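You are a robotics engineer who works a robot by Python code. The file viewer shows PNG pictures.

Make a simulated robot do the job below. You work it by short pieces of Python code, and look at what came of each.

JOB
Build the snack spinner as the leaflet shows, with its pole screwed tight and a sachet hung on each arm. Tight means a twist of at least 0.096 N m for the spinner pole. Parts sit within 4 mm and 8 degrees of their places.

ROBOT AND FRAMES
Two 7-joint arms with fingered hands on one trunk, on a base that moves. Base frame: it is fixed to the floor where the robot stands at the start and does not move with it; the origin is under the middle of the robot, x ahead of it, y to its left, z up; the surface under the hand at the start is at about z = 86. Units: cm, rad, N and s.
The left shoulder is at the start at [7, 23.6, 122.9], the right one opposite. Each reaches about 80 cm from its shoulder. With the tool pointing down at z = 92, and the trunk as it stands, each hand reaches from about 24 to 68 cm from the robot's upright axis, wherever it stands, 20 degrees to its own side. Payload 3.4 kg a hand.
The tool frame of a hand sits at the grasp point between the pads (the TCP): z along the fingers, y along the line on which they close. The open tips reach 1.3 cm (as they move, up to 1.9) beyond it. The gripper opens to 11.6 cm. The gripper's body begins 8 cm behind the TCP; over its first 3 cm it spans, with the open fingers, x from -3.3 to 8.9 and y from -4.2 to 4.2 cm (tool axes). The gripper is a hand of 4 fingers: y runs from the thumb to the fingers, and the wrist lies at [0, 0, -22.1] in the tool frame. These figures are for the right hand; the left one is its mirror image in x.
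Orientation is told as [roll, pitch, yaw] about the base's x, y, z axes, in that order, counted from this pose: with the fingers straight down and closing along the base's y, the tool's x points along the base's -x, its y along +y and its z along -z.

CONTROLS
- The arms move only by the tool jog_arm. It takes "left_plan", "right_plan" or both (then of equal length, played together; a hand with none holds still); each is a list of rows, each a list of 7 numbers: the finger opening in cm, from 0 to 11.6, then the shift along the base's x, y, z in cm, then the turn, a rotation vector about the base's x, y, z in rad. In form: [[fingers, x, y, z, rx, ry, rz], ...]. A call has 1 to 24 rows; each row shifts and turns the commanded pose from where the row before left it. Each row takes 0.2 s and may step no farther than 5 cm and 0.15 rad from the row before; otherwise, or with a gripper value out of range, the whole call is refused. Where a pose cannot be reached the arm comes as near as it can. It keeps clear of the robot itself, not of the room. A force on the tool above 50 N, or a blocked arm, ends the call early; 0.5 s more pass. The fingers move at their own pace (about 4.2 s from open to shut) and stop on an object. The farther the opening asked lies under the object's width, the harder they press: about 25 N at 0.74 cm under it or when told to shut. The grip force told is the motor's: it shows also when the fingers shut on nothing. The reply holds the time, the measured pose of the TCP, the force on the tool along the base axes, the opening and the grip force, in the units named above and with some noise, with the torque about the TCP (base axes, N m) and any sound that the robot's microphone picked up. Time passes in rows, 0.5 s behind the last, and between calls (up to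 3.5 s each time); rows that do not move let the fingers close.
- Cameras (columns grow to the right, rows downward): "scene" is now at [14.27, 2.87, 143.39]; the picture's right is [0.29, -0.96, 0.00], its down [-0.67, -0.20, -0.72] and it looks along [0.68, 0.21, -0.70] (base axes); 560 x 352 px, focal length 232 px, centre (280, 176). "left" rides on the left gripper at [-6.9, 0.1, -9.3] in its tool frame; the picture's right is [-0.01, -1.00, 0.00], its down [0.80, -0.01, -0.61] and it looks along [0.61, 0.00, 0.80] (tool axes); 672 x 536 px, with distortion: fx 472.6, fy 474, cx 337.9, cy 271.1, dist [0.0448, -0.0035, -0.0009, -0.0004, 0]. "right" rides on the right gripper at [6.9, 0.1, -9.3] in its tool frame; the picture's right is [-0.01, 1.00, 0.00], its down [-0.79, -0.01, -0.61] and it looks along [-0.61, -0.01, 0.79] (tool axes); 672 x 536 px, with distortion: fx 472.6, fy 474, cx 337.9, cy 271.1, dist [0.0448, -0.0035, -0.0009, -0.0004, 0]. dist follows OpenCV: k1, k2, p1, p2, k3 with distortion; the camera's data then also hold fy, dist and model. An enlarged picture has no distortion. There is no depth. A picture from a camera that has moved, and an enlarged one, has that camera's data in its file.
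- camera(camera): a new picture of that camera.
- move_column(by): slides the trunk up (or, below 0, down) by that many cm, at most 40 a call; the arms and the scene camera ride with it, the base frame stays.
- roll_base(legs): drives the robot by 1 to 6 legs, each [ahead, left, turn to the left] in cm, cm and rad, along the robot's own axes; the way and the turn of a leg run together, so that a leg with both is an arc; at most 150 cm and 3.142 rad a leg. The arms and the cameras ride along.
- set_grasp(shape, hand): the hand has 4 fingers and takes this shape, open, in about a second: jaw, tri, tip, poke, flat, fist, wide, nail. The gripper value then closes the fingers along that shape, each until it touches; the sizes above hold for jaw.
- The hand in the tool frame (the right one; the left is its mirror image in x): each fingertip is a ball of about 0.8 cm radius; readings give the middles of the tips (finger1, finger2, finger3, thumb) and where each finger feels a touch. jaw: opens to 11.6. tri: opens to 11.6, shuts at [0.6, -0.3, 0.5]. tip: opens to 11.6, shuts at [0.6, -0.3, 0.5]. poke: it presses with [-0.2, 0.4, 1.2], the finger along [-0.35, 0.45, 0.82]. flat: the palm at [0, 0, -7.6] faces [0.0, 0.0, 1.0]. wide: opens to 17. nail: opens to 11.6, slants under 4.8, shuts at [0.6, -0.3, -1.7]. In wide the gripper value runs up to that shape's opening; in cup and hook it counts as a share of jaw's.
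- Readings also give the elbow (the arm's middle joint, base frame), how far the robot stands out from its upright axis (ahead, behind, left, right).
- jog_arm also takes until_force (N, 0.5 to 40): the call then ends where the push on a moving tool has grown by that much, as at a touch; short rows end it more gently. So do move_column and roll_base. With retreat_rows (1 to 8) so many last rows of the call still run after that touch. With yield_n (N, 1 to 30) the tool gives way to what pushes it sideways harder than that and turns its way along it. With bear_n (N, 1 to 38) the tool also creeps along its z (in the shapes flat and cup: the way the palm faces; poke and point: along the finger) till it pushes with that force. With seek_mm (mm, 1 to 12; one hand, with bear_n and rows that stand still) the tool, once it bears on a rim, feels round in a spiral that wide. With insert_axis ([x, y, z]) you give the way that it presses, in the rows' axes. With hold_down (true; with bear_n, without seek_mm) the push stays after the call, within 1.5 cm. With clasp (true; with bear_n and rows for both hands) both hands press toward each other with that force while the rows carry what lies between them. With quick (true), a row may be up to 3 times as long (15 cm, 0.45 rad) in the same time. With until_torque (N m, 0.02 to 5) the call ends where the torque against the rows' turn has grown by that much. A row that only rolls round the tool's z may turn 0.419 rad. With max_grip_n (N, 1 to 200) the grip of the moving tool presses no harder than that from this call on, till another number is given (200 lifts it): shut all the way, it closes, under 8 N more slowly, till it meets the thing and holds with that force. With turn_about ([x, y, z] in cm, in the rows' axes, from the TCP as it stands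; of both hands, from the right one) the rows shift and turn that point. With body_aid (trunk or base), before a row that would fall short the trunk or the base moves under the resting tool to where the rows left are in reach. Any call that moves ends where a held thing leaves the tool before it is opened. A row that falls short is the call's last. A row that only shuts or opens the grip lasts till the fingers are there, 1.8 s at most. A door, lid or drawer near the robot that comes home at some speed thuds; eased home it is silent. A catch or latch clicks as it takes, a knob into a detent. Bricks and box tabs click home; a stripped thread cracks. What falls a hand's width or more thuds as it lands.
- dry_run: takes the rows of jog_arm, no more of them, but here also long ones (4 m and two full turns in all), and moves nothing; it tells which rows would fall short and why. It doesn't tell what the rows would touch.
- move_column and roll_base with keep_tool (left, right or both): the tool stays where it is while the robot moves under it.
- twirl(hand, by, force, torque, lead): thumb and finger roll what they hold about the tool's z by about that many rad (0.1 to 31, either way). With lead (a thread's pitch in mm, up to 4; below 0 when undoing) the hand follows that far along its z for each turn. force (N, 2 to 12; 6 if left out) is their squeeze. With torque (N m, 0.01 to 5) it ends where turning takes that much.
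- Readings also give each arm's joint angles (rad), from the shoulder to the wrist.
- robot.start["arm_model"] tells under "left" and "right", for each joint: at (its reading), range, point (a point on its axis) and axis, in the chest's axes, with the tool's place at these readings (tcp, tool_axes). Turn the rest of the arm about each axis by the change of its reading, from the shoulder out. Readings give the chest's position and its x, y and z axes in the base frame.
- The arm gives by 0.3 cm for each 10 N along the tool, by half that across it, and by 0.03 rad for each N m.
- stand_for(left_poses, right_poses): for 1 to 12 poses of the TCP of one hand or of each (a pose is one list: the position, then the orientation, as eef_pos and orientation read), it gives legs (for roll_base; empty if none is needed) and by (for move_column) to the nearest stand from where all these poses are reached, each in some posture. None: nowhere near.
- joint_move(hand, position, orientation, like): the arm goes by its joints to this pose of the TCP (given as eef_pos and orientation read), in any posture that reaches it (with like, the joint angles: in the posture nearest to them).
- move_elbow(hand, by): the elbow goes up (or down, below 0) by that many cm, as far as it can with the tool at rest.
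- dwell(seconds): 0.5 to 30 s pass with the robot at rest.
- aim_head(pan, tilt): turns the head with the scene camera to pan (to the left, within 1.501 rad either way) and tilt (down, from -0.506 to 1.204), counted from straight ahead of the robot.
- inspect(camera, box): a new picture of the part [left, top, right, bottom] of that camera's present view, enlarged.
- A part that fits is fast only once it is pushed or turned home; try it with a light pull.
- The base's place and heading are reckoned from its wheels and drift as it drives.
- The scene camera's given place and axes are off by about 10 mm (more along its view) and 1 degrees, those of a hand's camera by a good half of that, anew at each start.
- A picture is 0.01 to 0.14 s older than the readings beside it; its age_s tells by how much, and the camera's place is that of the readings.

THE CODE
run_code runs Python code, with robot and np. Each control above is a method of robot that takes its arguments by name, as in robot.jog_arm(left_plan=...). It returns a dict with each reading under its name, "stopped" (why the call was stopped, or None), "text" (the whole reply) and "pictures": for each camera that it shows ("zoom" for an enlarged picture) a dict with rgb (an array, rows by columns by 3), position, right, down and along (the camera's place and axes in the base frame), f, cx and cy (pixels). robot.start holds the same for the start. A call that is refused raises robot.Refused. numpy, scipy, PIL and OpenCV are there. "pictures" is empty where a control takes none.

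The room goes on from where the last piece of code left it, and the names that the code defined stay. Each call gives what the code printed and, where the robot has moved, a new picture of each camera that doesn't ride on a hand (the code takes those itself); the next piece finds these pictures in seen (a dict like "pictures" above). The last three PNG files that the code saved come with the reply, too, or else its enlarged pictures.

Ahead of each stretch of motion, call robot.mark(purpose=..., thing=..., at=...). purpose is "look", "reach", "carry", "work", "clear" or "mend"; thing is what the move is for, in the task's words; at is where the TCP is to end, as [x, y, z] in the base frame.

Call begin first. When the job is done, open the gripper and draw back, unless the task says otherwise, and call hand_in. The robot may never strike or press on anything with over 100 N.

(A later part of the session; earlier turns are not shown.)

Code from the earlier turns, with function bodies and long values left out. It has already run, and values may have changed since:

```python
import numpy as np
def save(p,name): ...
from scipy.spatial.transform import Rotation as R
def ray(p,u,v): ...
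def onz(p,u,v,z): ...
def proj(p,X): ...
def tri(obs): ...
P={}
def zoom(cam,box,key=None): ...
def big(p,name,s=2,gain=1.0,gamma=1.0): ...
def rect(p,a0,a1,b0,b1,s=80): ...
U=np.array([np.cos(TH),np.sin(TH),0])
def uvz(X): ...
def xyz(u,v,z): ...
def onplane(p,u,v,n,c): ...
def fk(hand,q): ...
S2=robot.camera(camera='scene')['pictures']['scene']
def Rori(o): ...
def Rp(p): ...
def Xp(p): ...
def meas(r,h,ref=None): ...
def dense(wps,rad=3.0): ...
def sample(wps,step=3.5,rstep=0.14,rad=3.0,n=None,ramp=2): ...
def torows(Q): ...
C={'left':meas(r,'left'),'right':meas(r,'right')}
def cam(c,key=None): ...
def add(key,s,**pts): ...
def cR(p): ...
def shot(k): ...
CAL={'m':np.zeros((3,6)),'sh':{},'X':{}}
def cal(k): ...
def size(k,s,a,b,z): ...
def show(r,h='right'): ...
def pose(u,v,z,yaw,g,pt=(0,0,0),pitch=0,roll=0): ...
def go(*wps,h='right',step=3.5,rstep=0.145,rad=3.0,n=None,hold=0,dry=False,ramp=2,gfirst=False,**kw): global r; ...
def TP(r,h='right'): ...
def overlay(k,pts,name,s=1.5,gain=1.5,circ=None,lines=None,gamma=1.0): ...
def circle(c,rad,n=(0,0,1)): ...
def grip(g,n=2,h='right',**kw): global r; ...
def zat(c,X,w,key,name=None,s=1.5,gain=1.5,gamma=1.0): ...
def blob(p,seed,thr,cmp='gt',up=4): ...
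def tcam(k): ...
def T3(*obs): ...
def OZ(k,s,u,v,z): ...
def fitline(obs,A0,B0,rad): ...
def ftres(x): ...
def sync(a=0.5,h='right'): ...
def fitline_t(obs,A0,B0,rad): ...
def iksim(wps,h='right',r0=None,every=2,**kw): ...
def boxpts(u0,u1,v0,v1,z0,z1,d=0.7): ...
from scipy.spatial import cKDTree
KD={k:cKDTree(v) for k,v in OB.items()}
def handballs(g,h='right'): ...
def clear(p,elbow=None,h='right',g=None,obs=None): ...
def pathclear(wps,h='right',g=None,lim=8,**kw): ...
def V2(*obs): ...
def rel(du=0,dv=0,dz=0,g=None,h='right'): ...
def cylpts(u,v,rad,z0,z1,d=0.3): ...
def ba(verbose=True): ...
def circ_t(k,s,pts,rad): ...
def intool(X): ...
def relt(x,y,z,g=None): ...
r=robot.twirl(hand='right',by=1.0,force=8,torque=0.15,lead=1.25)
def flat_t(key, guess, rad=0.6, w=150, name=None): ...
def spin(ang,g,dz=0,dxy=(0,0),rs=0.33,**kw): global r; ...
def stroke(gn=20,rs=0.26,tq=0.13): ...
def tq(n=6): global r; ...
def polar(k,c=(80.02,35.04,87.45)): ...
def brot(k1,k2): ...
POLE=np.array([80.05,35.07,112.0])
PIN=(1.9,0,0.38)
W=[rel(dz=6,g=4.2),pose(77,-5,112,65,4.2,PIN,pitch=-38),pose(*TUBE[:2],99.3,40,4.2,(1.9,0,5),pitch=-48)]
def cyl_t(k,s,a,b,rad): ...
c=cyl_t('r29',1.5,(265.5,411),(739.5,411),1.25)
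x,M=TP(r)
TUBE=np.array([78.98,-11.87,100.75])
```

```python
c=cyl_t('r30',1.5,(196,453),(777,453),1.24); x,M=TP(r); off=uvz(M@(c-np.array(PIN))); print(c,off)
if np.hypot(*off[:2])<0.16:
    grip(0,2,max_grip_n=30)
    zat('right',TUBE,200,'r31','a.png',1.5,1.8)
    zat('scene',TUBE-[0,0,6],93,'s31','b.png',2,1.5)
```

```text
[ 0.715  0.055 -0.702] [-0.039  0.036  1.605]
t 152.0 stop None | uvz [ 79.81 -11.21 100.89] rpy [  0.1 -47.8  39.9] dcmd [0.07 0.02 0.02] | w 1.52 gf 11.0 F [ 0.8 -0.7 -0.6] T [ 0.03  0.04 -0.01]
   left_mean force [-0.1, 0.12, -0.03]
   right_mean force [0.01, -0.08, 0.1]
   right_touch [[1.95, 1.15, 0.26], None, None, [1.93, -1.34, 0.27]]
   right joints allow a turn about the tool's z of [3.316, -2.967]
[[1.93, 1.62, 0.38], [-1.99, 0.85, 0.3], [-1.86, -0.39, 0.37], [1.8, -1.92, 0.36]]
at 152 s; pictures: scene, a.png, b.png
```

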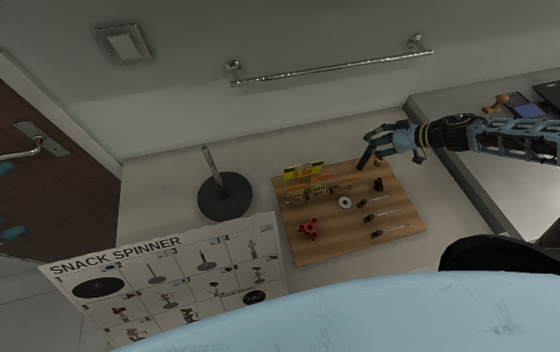

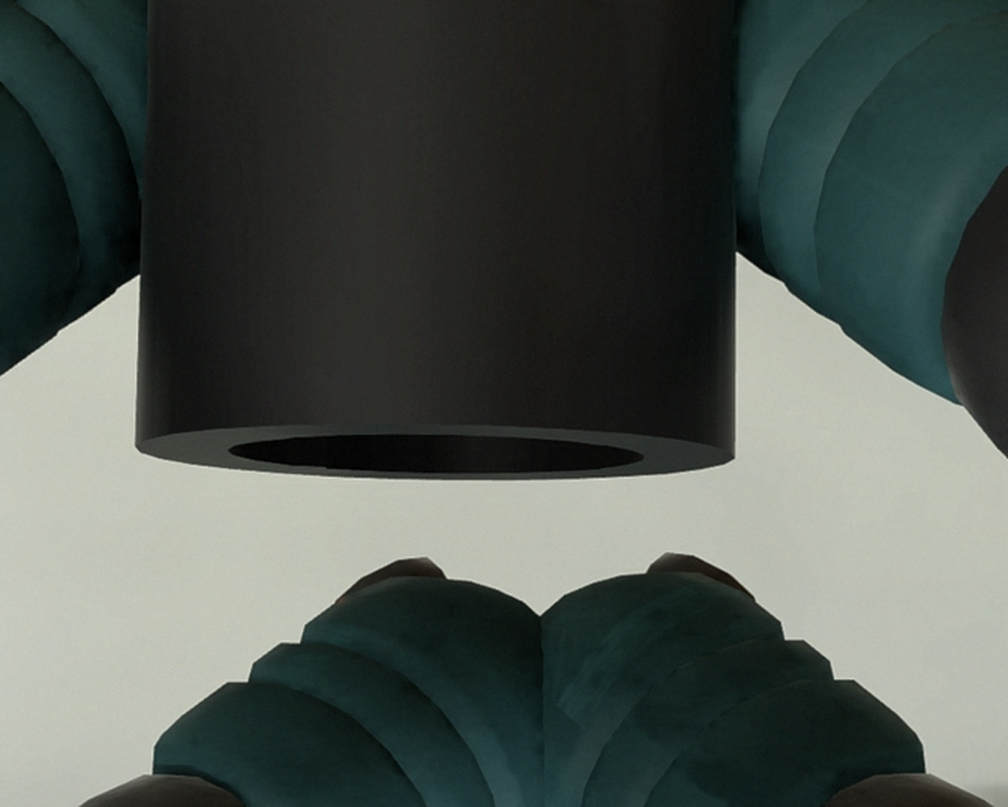

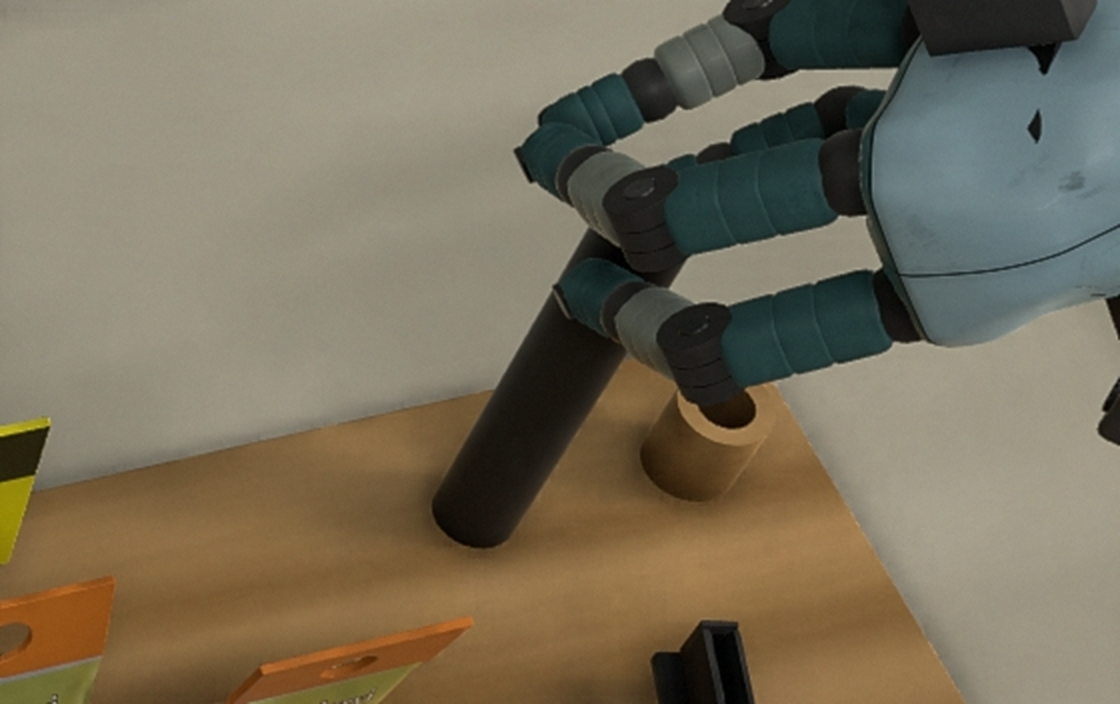

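```python
print(uvz(M@(cyl_t('r31',1.5,(135.5,446),(735.5,457),1.24)-np.array(PIN))))
robot.mark(purpose="carry", thing="sleeve", at=list(xyz(*POLE[:2],101)))
go(rel(dz=1.0),step=0.5,hold=2); print(r['right_fingertips'])
def rezoom(old,key,name=None,s=1.5,gain=1.8):
    c={'r':'right','l':'left','s':'scene'}[old[0]]; p=zoom(c,BOX[old],key)
    if name: big(p,name,s,gain)
BOX={}
def zoom(cam,box,key=None):
    box=[int(round(b)) for b in box]; p=robot.inspect(camera=cam, box=box)['pictures']['zoom']
    if key: P[key]=p; BOX[key]=box
    return p
big(zoom('right',[200,140,450,340],'r32'),'a.png',1.5,1.8)
zat('left',TUBE-[0,0,6],130,'l32','b.png',1,1.5); zat('scene',TUBE-[0,0,6],93,'s32','c.png',1,1.5)
```

```text
[-0.151 -0.316  1.633]
t 153.6 stop None | uvz [ 79.75 -11.31 101.89] rpy [  0.1 -47.8  39.9] dcmd [ 0.01 -0.07  0.02] | w 1.57 gf 11.1 F [ 0.1  0.1 -0.2] T [ 0.01 -0.01  0.01]
   left_mean force [-0.26, 0.13, -0.35]
   right_mean force [-0.44, -0.04, -0.15]
   right_touch [[1.99, 1.1, 0.33], None, None, [1.9, -1.27, 0.31]]
   right joints allow a turn about the tool's z of [3.142, -2.967]
[[1.93, 1.62, 0.38], [-1.99, 0.85, 0.3], [-1.86, -0.39, 0.37], [1.8, -1.89, 0.42]]
at 154 s; pictures: scene, a.png, b.png, c.png
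```

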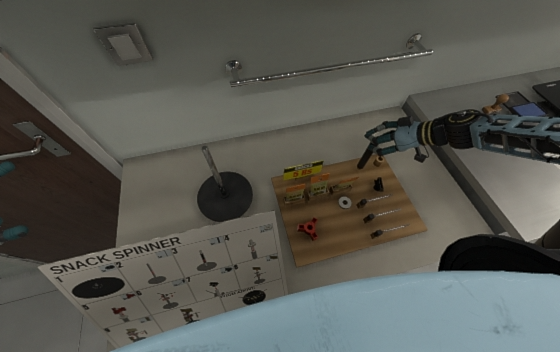

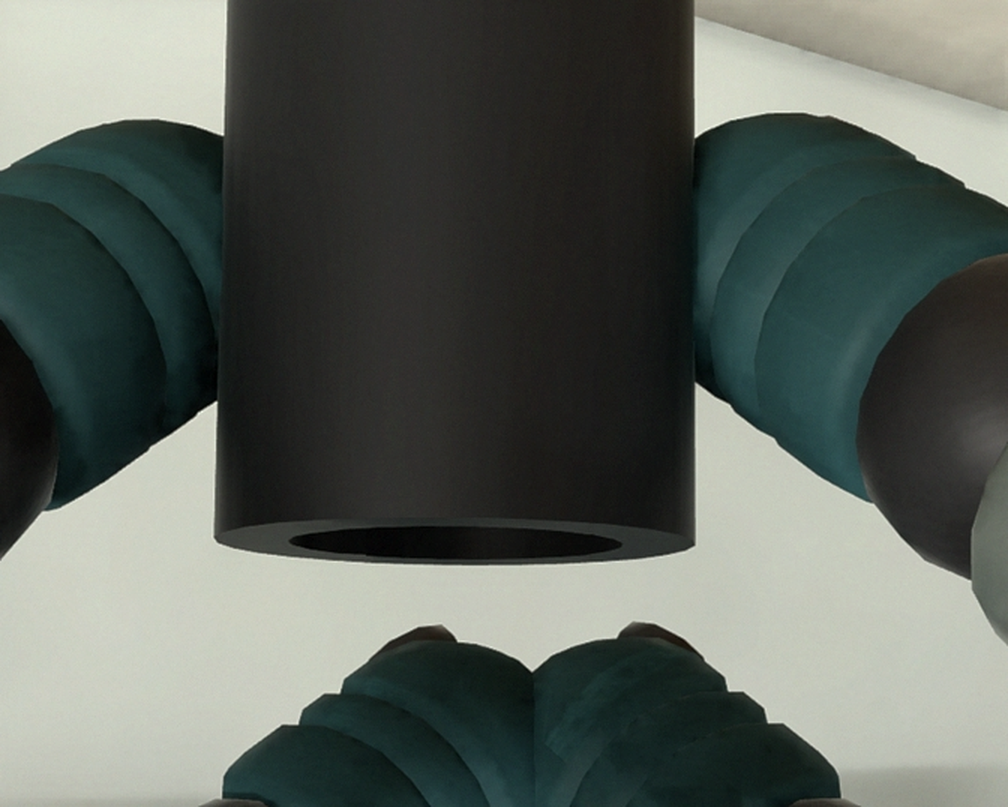

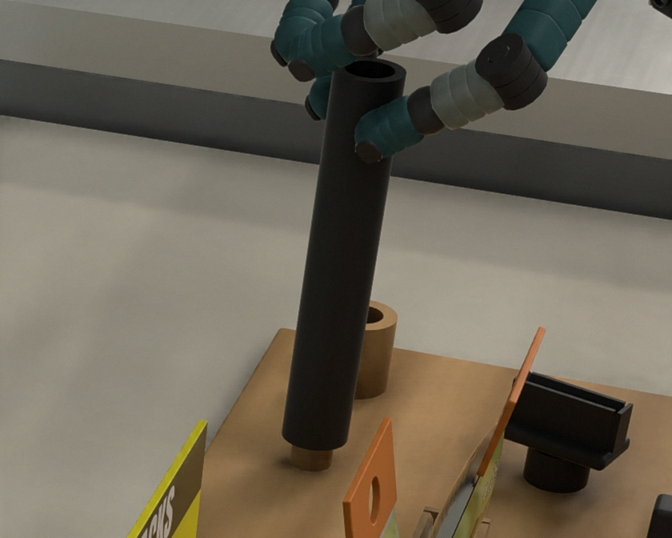

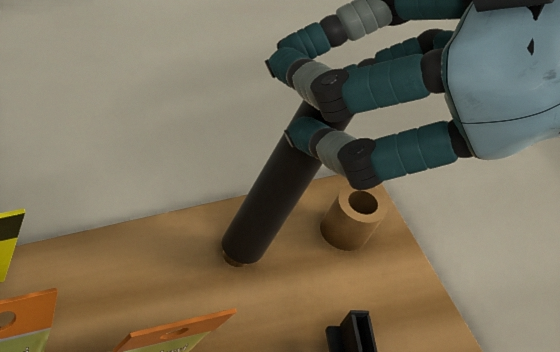

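```python
robot.mark(purpose="mend", thing="sleeve", at=list(xyz(*TUBE[:2],100.9)))
go(rel(dz=-1.0),n=2,ramp=0)
grip(3.0,1)
big(zoom('right',[200,140,450,340],'r33'),'a.png',1.5,1.8)
def close(gs,**kw):
    global r
    r=robot.jog_arm(right_plan=[[g,0,0,0,0,0,0] for g in gs],**kw); C['right'][6]=gs[-1]; show(r); print(r['right_fingertips'])
close([2.6,2.25,1.9,1.5,1.1,1.1])
big(zoom('right',[200,140,450,340],'r34'),'b.png',1.5,1.8)
```

```text
t 154.4 stop None | uvz [ 79.73 -11.02 100.91] rpy [  0.1 -47.8  39.9] dcmd [-0.    0.21  0.04] | w 1.57 gf 11.0 F [-0.8  0.6 -0.8] T [ 0.01  0.04 -0.03]
   right_touch [[2.03, 1.08, 0.32], None, None, [1.88, -1.3, 0.34]]
   right joints allow a turn about the tool's z of [3.316, -2.967]
t 155.6 stop None | uvz [ 79.73 -11.02 100.91] rpy [  0.2 -47.7  39.9] dcmd [-0.    0.21  0.04] | w 3.16 gf 0.1 F [-0.  -0.1  0. ] T [ 0.01 -0.01 -0.01]
   left_mean force [-0.02, 0.08, 0.17]
   right_mean force [0.05, -0.14, -0.21]
   right joints allow a turn about the tool's z of [3.316, -2.967]
[[1.82, 2.32, 0.42], [-1.86, 2.25, 0.38], [-1.89, -2.2, 0.4], [1.73, -2.41, 0.38]]
t 157.2 stop None | uvz [ 79.73 -11.01 100.89] rpy [  0.1 -48.   39.8] dcmd [-0.01  0.22  0.02] | w 2.28 gf 24.5 F [0.1 0.9 0.5] T [0.02 0.02 0.  ]
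   left_mean force [-0.06, 0.08, 0.0]
   right_mean force [0.03, 0.07, 0.08]
   right_touch [[1.86, 1.21, 0.39], None, None, [1.86, -1.25, 0.19]]
   right joints allow a turn about the tool's z of [3.316, -2.967]
[[1.9, 1.74, 0.23], [-1.87, 0.49, -0.08], [-1.96, -0.44, -0.09], [1.81, -1.71, 0.19]]
at 157 s; pictures: scene, a.png, b.png
```

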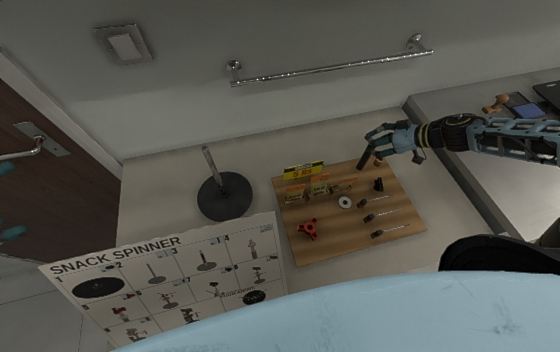

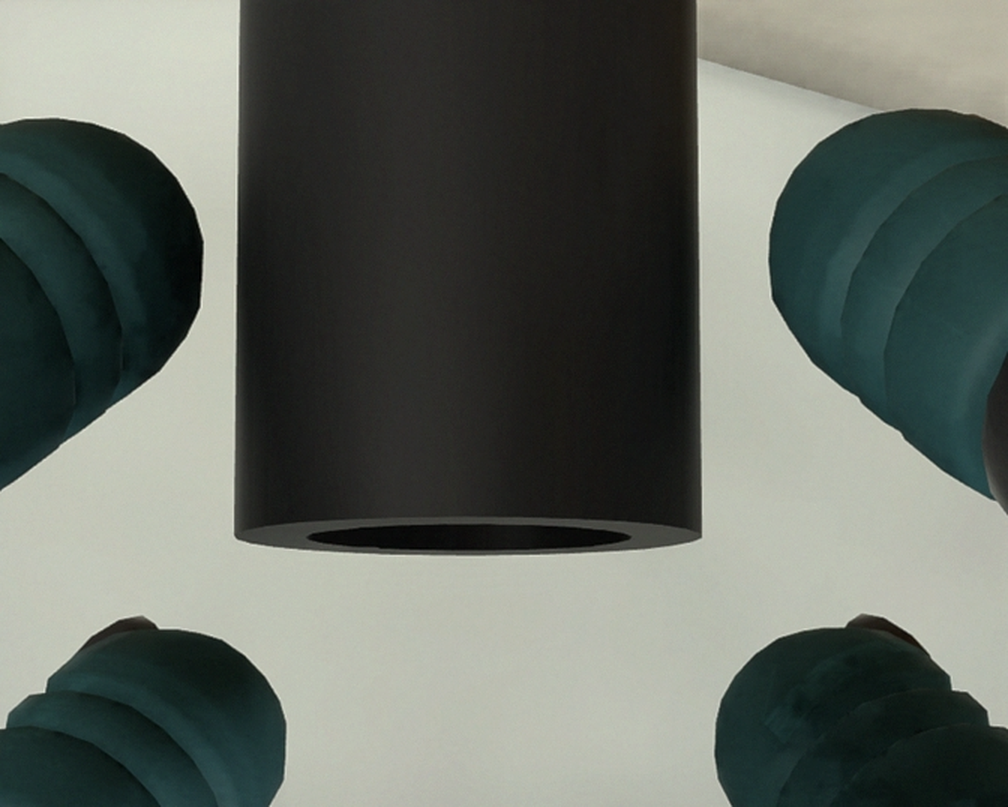

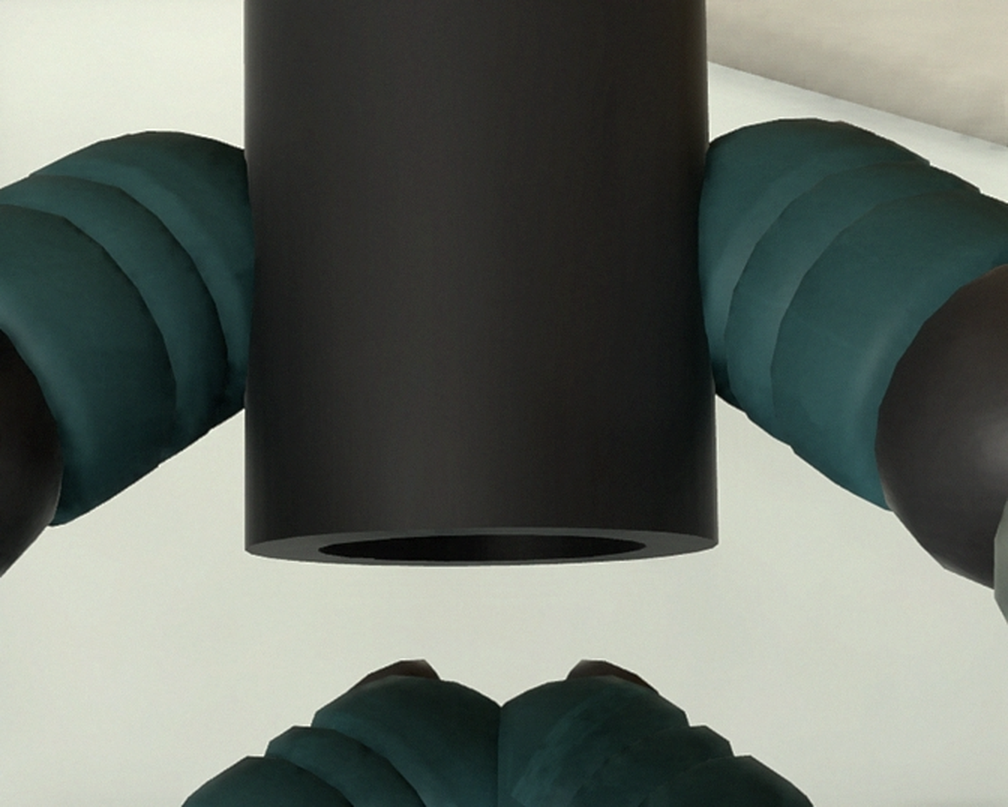

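```python
P['s2full']=S2; p=cal('s2full'); p['position']=p['position']+[0.6,0.28,0]
wall=OZ('R2',1.5,500,490,86.0)[0]; print('wall',wall,OZ('L2',1.5,400,335,86.0))
b=onplane(p,480/2,172/2,U,wall); f=onz(p,600/2,196/2,b[2]); print(uvz(b),uvz(f),uvz(onplane(p,600/2,219/2,U,f@U)),uvz(onplane(p,600/2,219/2,U,wall-25)))
c=cyl_t('r34',1.5,(245,549),(719,544),1.24); x,M=TP(r); print(c,uvz(M@(c-np.array(PIN))))
ST=c
W=[rel(dz=7),pose(80,5,122,55,1.1,ST,pitch=-48),pose(80.05,27,127.5,78,1.1,ST,pitch=-48),pose(*POLE[:2],127.4,80,1.1,ST,pitch=-48)]
pathclear(W); go(*W,dry=True)
go(rel(dz=6),step=1.5)
```

```text
wall 103.65308484253895 [103.679   7.783  86.   ]
[103.653  27.002 154.835] [ 72.679   3.73  154.835] [ 72.679   3.625 152.291] [ 78.653   3.928 151.308]
[ 0.797  0.021 -0.87 ] [-0.157 -0.107  1.656]
{'s1': (5.3, 0), 'tube': (-0.7, 0), 'shelf': (3.5, 56)} 63
20 every row is in reach
right fingertips at the last pose, as now bent (base frame): [[72.1, 47.1, 125.9], [73.3, 49.3, 129.0], [74.3, 49.3, 129.0], [75.5, 47.0, 126.0]]
t 159.1 stop None | uvz [ 79.74 -11.38 106.99] rpy [ -0.1 -47.7  39.9] dcmd [ 0.   -0.14  0.12] | w 2.28 gf 25.3 F [ 0.1  0.9 -1.3] T [0.03 0.01 0.03]
   right_touch [[1.79, 1.2, 0.37], None, None, [1.87, -1.21, 0.2]]
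   right joints allow a turn about the tool's z of [2.618, -3.142]
at 159 s; pictures: scene
```

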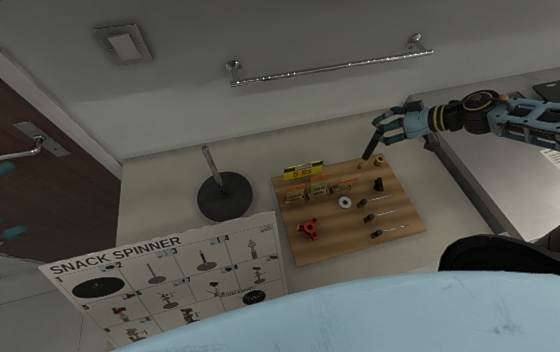

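```python
robot.mark(purpose="carry", thing="sleeve", at=list(xyz(*POLE[:2],102)))
del KD['tube']
W=[pose(79.5,-8,114,44,1.1,ST,pitch=-48),pose(80.05,26,127.2,76,1.1,ST,pitch=-48),pose(*POLE[:2],127.2,80,1.1,ST,pitch=-48)]
go(*W,step=2.8,rad=6,ramp=3,hold=1)
print(uvz(np.array(r['right_elbow'])),r['right_joint angles'])
zat('left',POLE+[0,0,5],220,'l35','a.png',1.5,1.5); zat('scene',POLE+[0,0,5],130,'s35','b.png',2,1.5)
big(zoom('right',[200,140,450,340],'r35'),'c.png',1,1.8)
```

```text
t 164.9 stop None | uvz [ 80.48  36.13 127.29] rpy [  0.2 -48.1  79.8] dcmd [ 0.21 -0.1   0.08] | w 2.26 gf 24.9 F [-0.8 -0.1 -0.3] T [ 0.02 -0.   -0.01]
   right_touch [[1.77, 1.14, 0.37], None, None, [1.89, -1.28, 0.15]]
   right joints allow a turn about the tool's z of [2.967, -4.189]
[ 63.162  -7.157 140.27 ] [1.646, 0.564, -1.552, 1.74, -1.276, 0.805, 1.271]
at 165 s; pictures: scene, a.png, b.png, c.png
```

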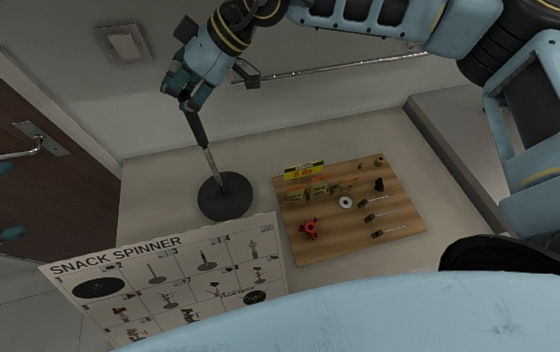

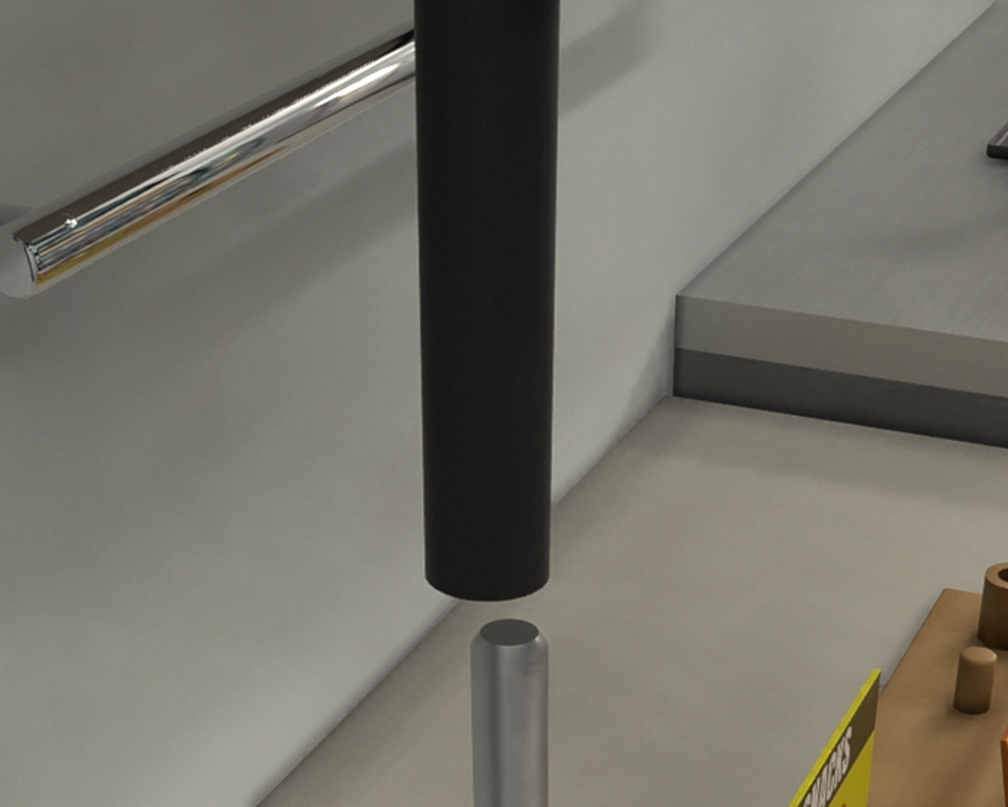

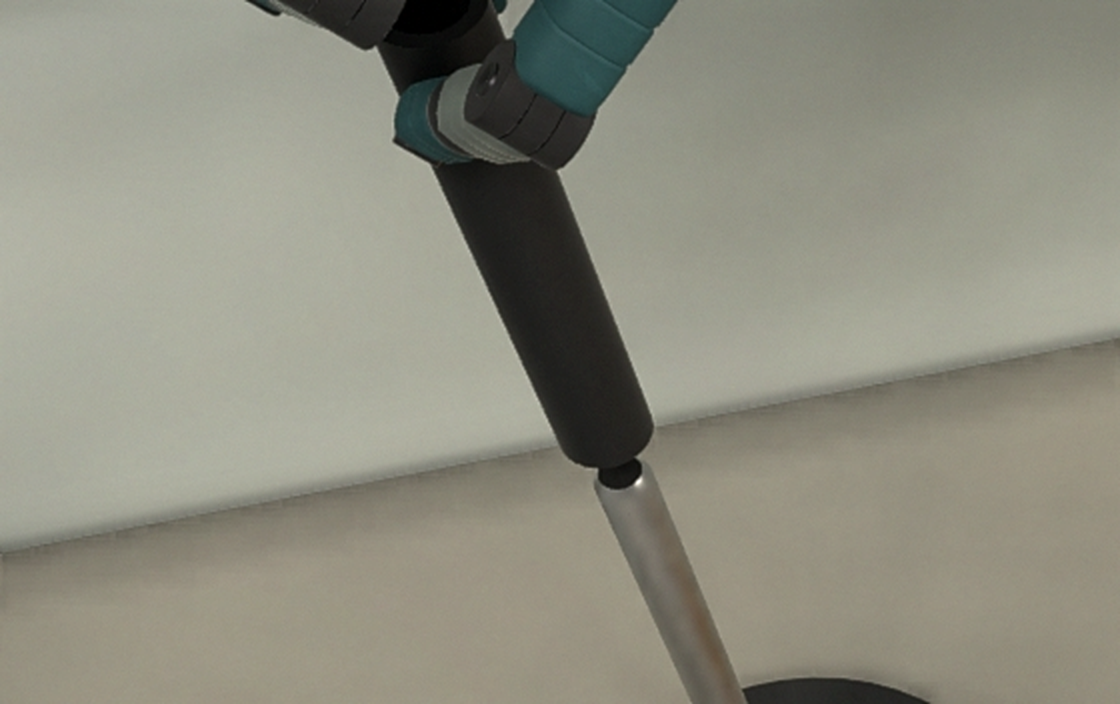

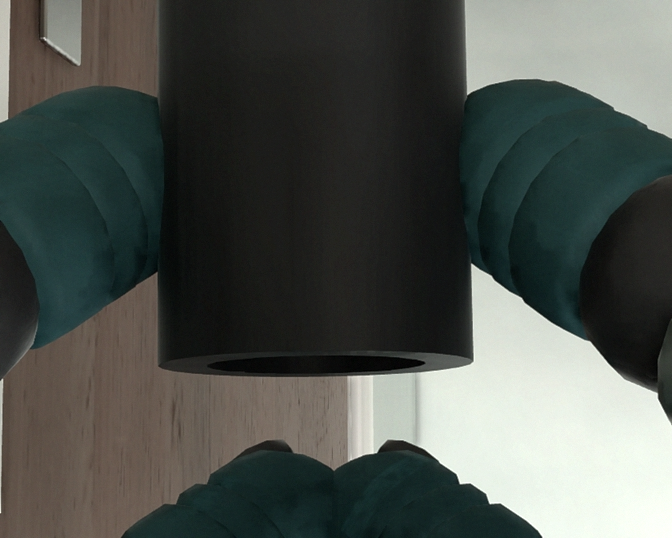

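```python
a=T3(('l35',1.5,487.5,576),('s35',2,608,437)); b=T3(('l35',1.5,509,632),('s35',2,620,473)); print(a,b,b[0]-a[0])
print(V2(('l35',1.5,509,632),('s35',2,620,473))-V2(('l35',1.5,487.5,576),('s35',2,608,437)))
print(fitline([('l35',1.5,414,5),('l35',1.5,561,5),('l35',1.5,425,570),('l35',1.5,550,570),('s35',2,436,175),('s35',2,559,175),('s35',2,558,440),('s35',2,651,415)],(80.4,35,113),(80.4,35,127),1.24))
print(fitline([('l35',1.5,471,660),('l35',1.5,548,660),('l35',1.5,472.5,800),('l35',1.5,548,800),('s35',2,598,500),('s35',2,664,500),('s35',2,692,700),('s35',2,743,685)],(80.4,35,109),(80.4,35,112),0.8))
```

```text
(array([ 80.42 ,  34.994, 113.238]), [0.06, 0.06]) (array([ 79.999,  35.002, 112.132]), [0.01, 0.01]) [-0.421  0.008 -1.106]
[-0.452 -0.008]
(array([ 80.468,  34.995, 113.   ]), array([ 80.305,  34.809, 127.   ]), array([ 0.01,  0.01,  0.  ,  0.  , -0.  , -0.  , -0.02, -0.02]))
(array([ 80.008,  35.016, 109.   ]), array([ 79.992,  35.02 , 112.   ]), array([-0.02, -0.01,  0.01,  0.  ,  0.  ,  0.  ,  0.02,  0.02]))
at 165 s; pictures: none, as the robot has not moved
```

```python
def relrot(p,rv,about):
    Rr=R.from_rotvec(rv); q=p.copy(); q[:3]=np.array(about)+Rr.apply(p[:3]-np.array(about))
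    e=(Rr*R.from_euler('xyz',p[3:6])).as_euler('xyz'); e[2]+=2*np.pi*np.round((p[5]-e[2])/(2*np.pi)); q[3:6]=e; return q
p=relrot(rel(-0.45,0.02,-0.75),np.radians([-0.7,0.6,0]),[80,35,112.4])
go(p,n=3,hold=1)
zat('left',POLE+[0,0,5],220,'l36','a.png',1.5,1.5); zat('scene',POLE+[0,0,5],130,'s36','b.png',2,1.5)
```

```text
t 165.8 stop None | uvz [ 79.94  36.44 126.44] rpy [  0.3 -47.   79.6] dcmd [-0.03  0.02 -0.  ] | w 2.26 gf 24.9 F [-0.3 -0.3 -0.3] T [-0.   -0.01  0.04]
   right_touch [[1.87, 1.13, 0.42], None, None, [1.86, -1.28, 0.13]]
   right joints allow a turn about the tool's z of [2.967, -4.189]
at 166 s; pictures: scene, a.png, b.png
```

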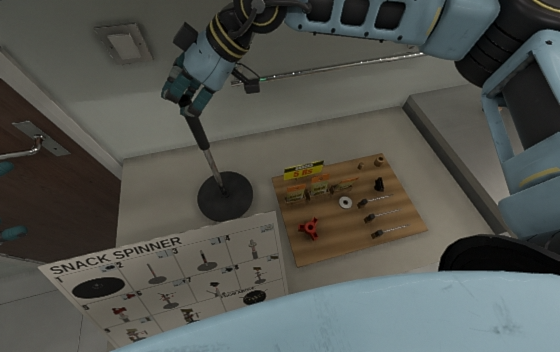

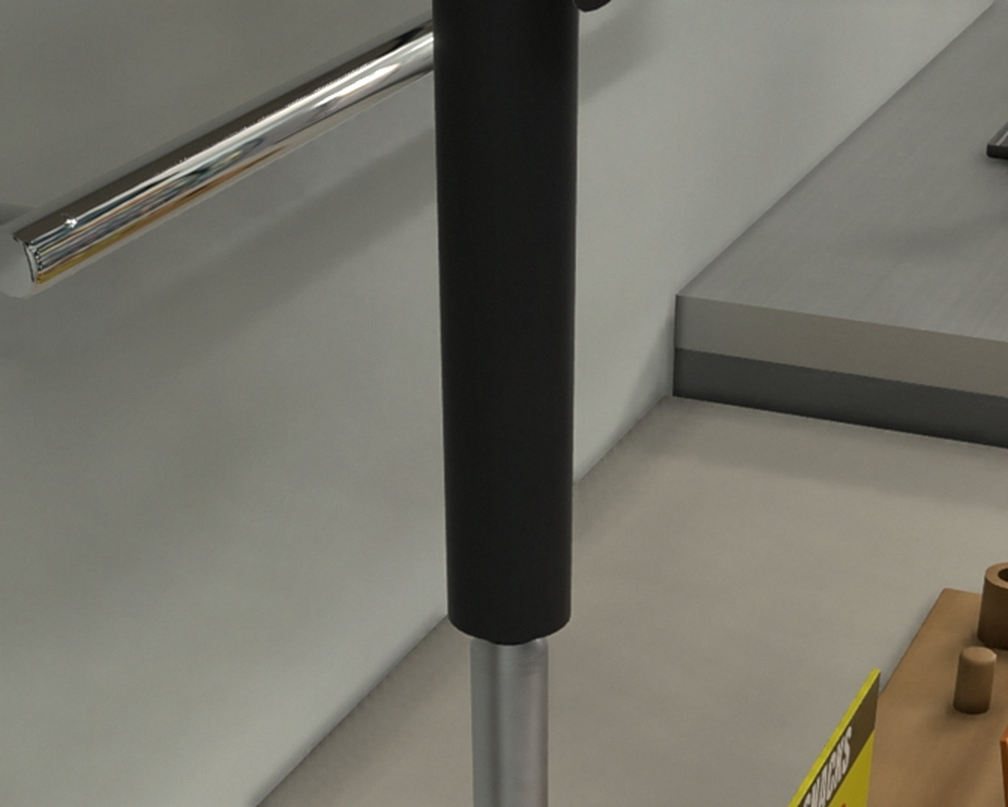

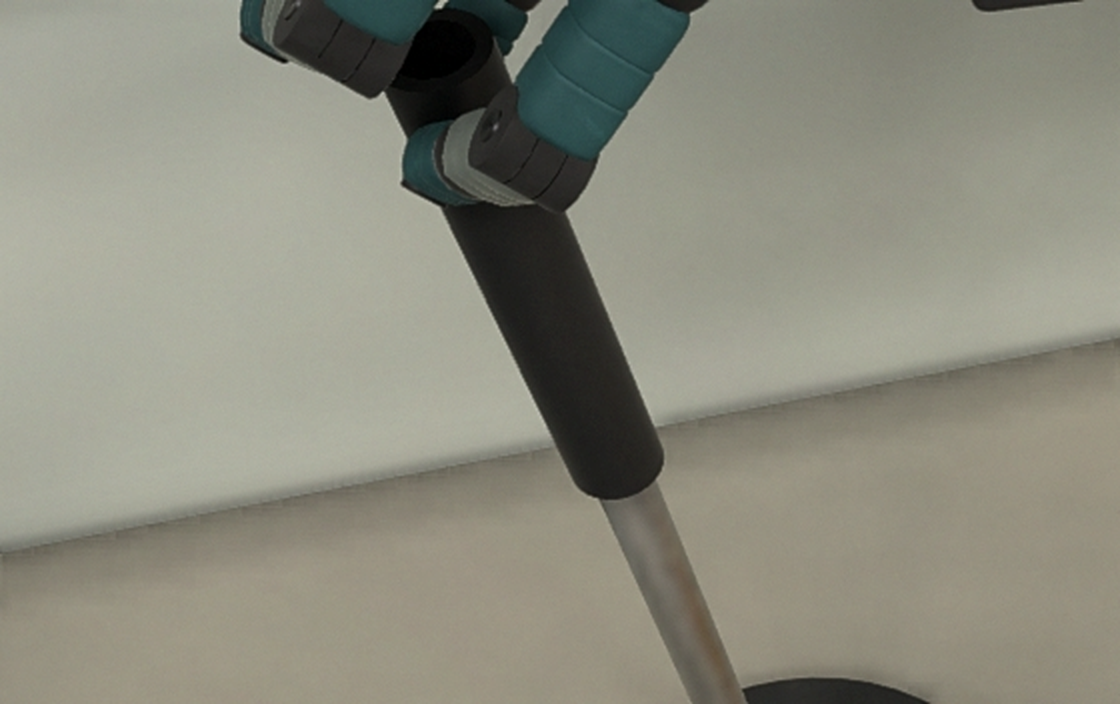

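```python
go(rel(dz=-23.2),step=1.2,ramp=3,until_force=6)
if not r['stopped']: go(rel(dz=-1.6),step=0.16,ramp=0,until_force=3)
big(cam('left','L37'),'a.png',1.5,1.5); zat('left',(80,35,88.3),112,'l37','b.png',1,3)
```

```text
t 175.7 stop None | uvz [ 79.91  36.33 103.4 ] rpy [  0.3 -47.1  79.7] dcmd [-0.07 -0.09  0.16] | w 2.17 gf 25.3 F [3.  0.2 0.6] T [ 0.01 -0.09 -0.03]
   right_touch [[1.85, 1.09, 0.43], None, None, [1.89, -1.27, 0.28]]
   right joints allow a turn about the tool's z of [3.84, -4.014]
t 178.4 stop stopped in row 11 (right hand): the force on the tool changed by as much as was asked; the commanded pose now lies on the row's line, as far along as the tool got | uvz [ 80.09  36.28 102.06] rpy [  0.3 -46.9  79.7] dcmd [ 0.12 -0.14  0.42] | w 2.17 gf 25.6 F [-0.  -0.9  0.3] T [-0.01 -0.02  0.  ]
   right_touch [[1.83, 1.11, 0.38], None, None, [1.9, -1.32, 0.36]]
   right joints allow a turn about the tool's z of [3.84, -3.84]
   stopped in row 11 (right hand) the force on the tool changed by as much as was asked; the commanded pose now lies on the row's line, as far along as the tool got
at 178 s; pictures: scene, a.png, b.png
```

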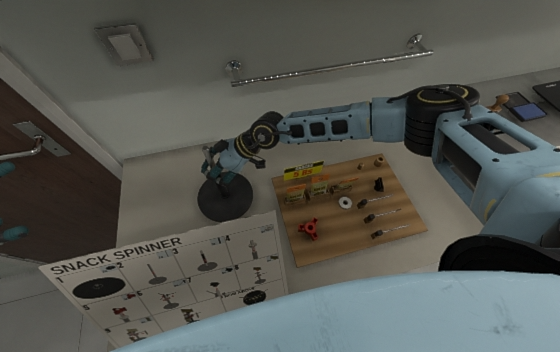

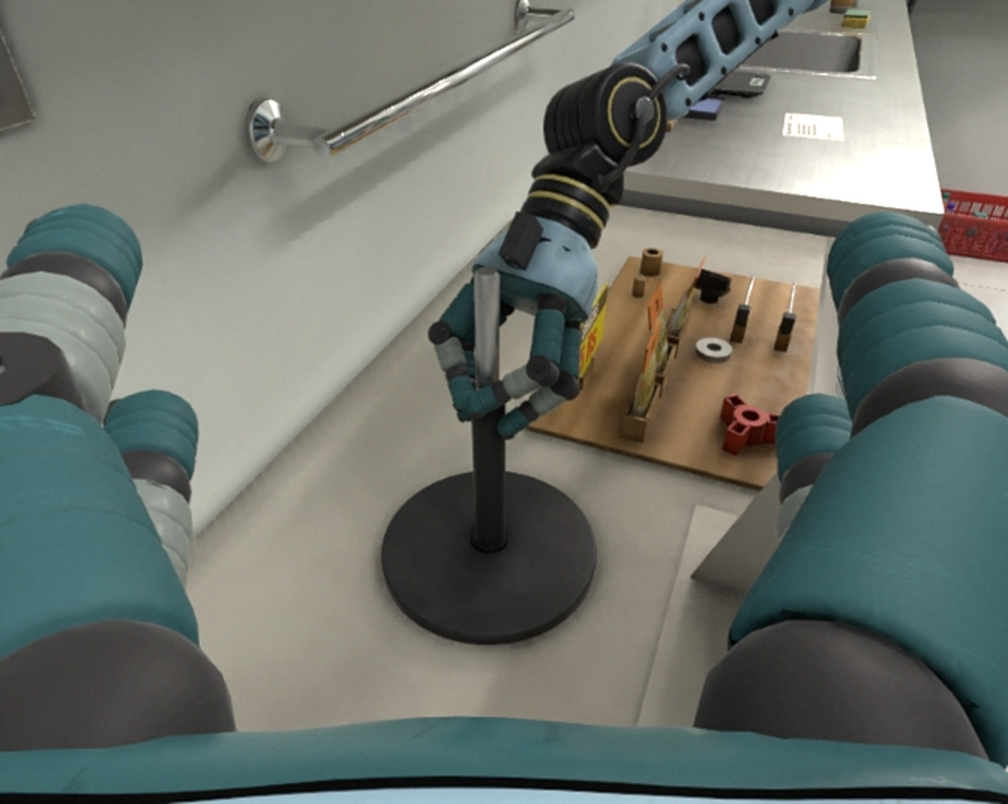

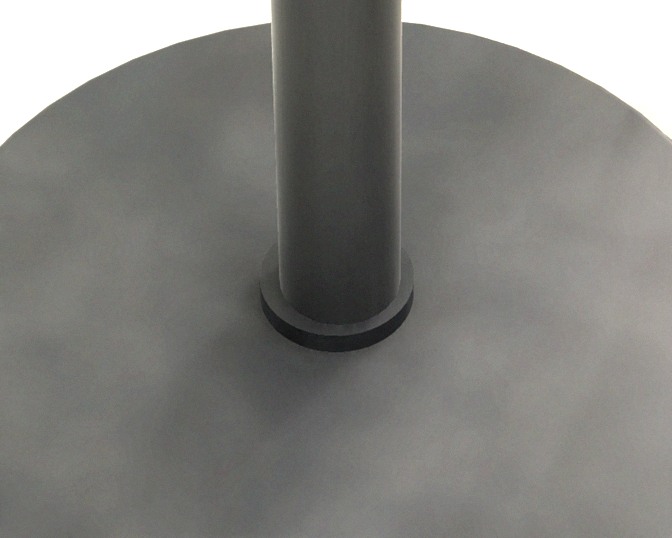

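```python
WA=CAL['X']['washer']
zat('scene',WA+[0,0,2],93,'s38','a.png',2,1.5); zat('left',WA+[0,0,2],112,'l38','b.png',1.5,1.5)
print(size('r3b',1.5,(290,205),(449,210),WA[2]),size('r3b',1.5,(335,207),(403,210),WA[2]),size('r2b',1.5,(657,185),(805,158),WA[2]))
print('blk3',T3(('r3b',1.5,558,244),('r0arms',1,426,465),('s3a',2,762,366),('l2a',1.5,716,253)))
print('blk2',T3(('r3b',1.5,694,367),('r0arms',1,430,300),('s3a',2,818,477),('l2a',1.5,851,278)))
print('blk1',T3(('r0arms',1,436,107),('s3a',2,877,597)))
```

```text
3.9758095230721247 1.6999308774001023 4.022268786174662
blk3 (array([65.651, -6.047, 91.134]), [0.19, 0.39, 0.11, 0.19])
blk2 (array([60.71 , -6.081, 91.169]), [0.17, 0.37, 0.12, 0.17])
blk1 (array([55.791, -5.997, 91.521]), [0.23, 0.23])
at 178 s; pictures: a.png, b.png
```

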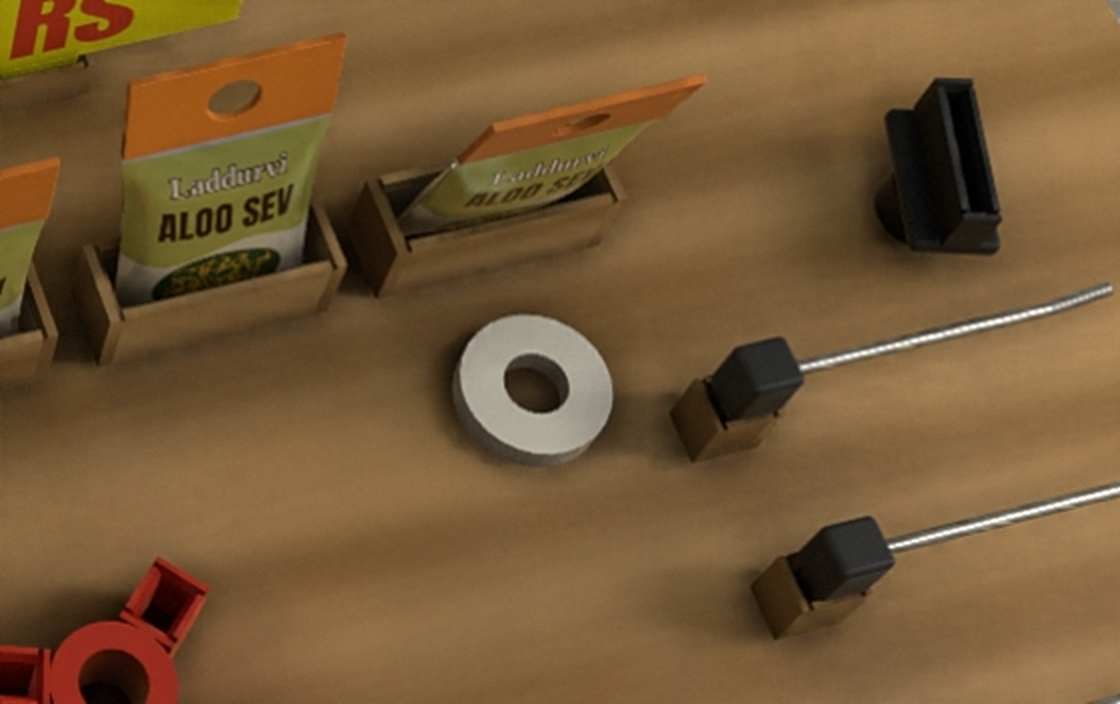

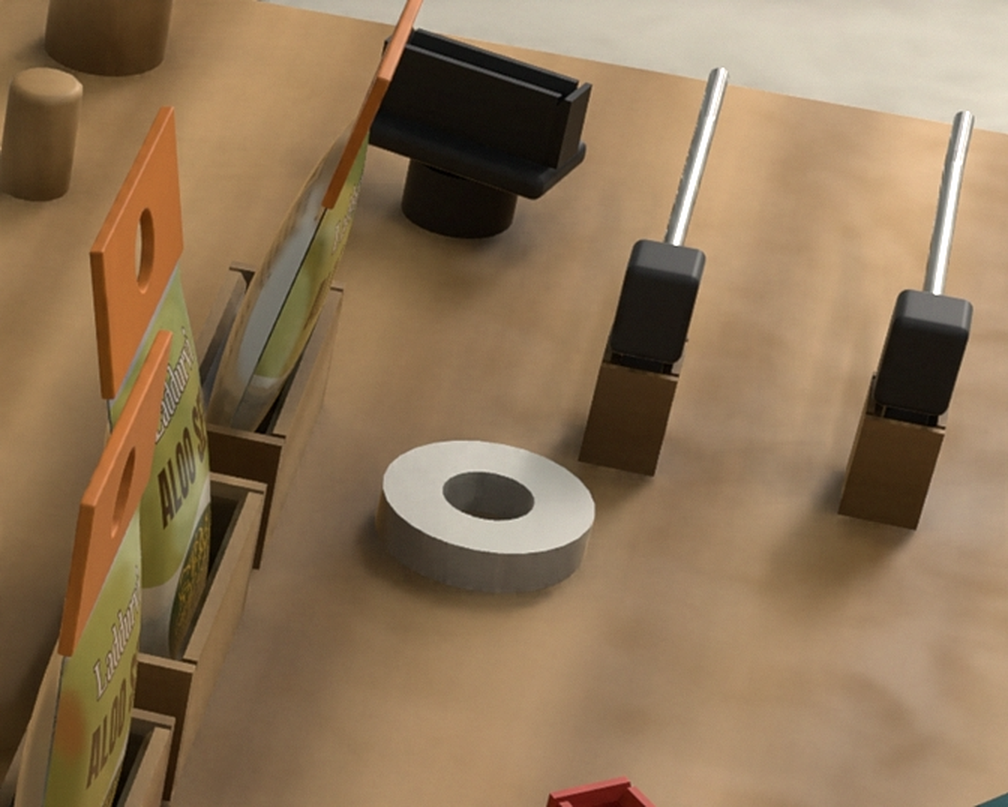

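```python
print(T3(('s38',2,403,250),('l38',1.5,278,447)),T3(('s38',2,377,295),('l38',1.5,259,566)),T3(('s38',2,625,198),('l38',1.5,343,290)))
print('armholder',T3(('s38',2,693,461),('l38',1.5,655,474)),T3(('s38',2,718,431),('l38',1.5,678,377)),T3(('s38',2,669,411),('l38',1.5,580,460)))
print('s1',T3(('s38',2,494,124),('l38',1.5,381,79)),'washer',T3(('s38',2,536,383),('l38',1.5,488.5,496)))
KD['h1']=cKDTree(boxpts(71.2,73.8,-5.4,1.4,86.8,89.9,0.3)); KD['h2']=cKDTree(boxpts(71.2,73.8,2.6,9.4,86.8,89.9,0.3)); KD['h3']=cKDTree(boxpts(71.2,73.8,10.6,17.4,86.8,89.9,0.3))
def leanpts(u0,u1,v0,v1,z1):
    X=boxpts(-0.3,0.3,v0,v1,88,z1,0.4); X[:,0]+=u0+(u1-u0)*(X[:,2]-88)/(z1-88); return X
KD['s1']=cKDTree(leanpts(72.6,70.6,-4.8,1.1,97.9)); KD['s2']=cKDTree(leanpts(72.4,74.2,3.6,9.3,97.5)); KD['s3']=cKDTree(leanpts(72.4,72.4,11.2,16.7,97.3))
def armpts(u): return np.vstack([boxpts(u-0.75,u+0.75,-6.8,-5.2,86.8,91.2,0.3),boxpts(u-.15,u+.15,-16.1,-6.8,89.8,90.4,0.3)])
del KD['arms']
for i,u in ((1,55.65),(2,60.65),(3,65.62)): KD['a%d'%i]=cKDTree(armpts(u))
KD['pole']=cKDTree(np.vstack([cylpts(*POLE[:2],0.8,88,112),cylpts(*POLE[:2],1.24,88,102)]))
for yw in (-65,-55,-50,-45,-40,-35,-25,-15,0): print(yw,{k:v for k,v in clear(pose(*WA[:2],87.5,yw,5.0,PIN,pitch=-50)).items() if v<4})
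```

```text
(array([71.374,  1.204, 89.506]), [0.03, 0.03]) (array([71.31 ,  1.412, 86.968]), [0.05, 0.05]) (array([71.355, -5.109, 89.499]), [0.05, 0.05])
armholder (array([64.741, -4.94 , 86.922]), [0.05, 0.05]) (array([64.717, -4.895, 89.154]), [0.0, 0.0]) (array([66.202, -4.909, 86.914]), [0.06, 0.06])
s1 (array([70.822,  0.799, 97.113]), [0.04, 0.04]) washer (array([67.567, -1.447, 87.773]), [0.03, 0.03])
-65 {'s1': -1.2, 's2': 0.8, 'hub': -1.1, 'h1': -0.4, 'h2': -0.5, 'a2': 2.1, 'a3': -0.8}
-55 {'s1': -0.8, 's2': 1.6, 'hub': -1.1, 'h1': -0.5, 'h2': 0.4, 'a2': 1.9, 'a3': -0.8}
-50 {'s1': -0.7, 's2': 1.7, 'hub': -0.7, 'h1': -0.4, 'h2': 0.6, 'a2': 1.9, 'a3': -0.6}
-45 {'s1': -0.7, 's2': 1.8, 'hub': -0.2, 'h1': -0.5, 'h2': 0.9, 'a2': 1.4, 'a3': -0.6}
-40 {'s1': -0.7, 's2': 1.9, 'hub': 0.5, 'h1': -0.5, 'h2': 1.2, 'a2': 1.0, 'a3': -0.7}
-35 {'s1': -0.6, 's2': 2.2, 'hub': 1.3, 'h1': -0.5, 'h2': 1.3, 'a2': 0.7, 'a3': -0.7}
-25 {'s1': -0.4, 's2': 2.3, 'hub': 3.2, 'h1': -0.4, 'h2': 1.2, 'a2': 0.4, 'a3': -0.4}
-15 {'s1': 0.0, 's2': 2.2, 'hub': 3.4, 'h1': -0.4, 'h2': 0.8, 'a1': 3.7, 'a2': 0.2, 'a3': -0.8}
0 {'s1': 0.8, 's2': 2.1, 'h1': 0.3, 'h2': 0.5, 'a1': 1.7, 'a2': 0.1, 'a3': -1.1}
at 178 s; pictures: none, as the robot has not moved
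```

```python
# finger geometry from the earlier head picture of the level hand
p14=pose(80.02,34.85,98.8,-137,0,pitch=90)
for n,uv,xx in (('knuckle',(722,73),3.0),('dip',(592,97),1.9),('base',(835,215),1.9),('thumbk',(490,362),1.9),('thumbb',(695,400),1.9),('nail',(401,172),1.9)):
    X=OZ('s14',2,*uv,98.8+xx); print(n,Rp(p14).T@xyz(*(X-p14[:3])))
```

```text
knuckle [ 3.     4.167 -3.834]
dip [ 1.9    2.479 -1.137]
base [ 1.9    2.996 -7.759]
thumbk [ 1.9   -4.088 -3.627]
thumbb [ 1.9   -2.388 -7.98 ]
nail [ 1.9   -1.454  1.233]
at 178 s; pictures: none, as the robot has not moved
```

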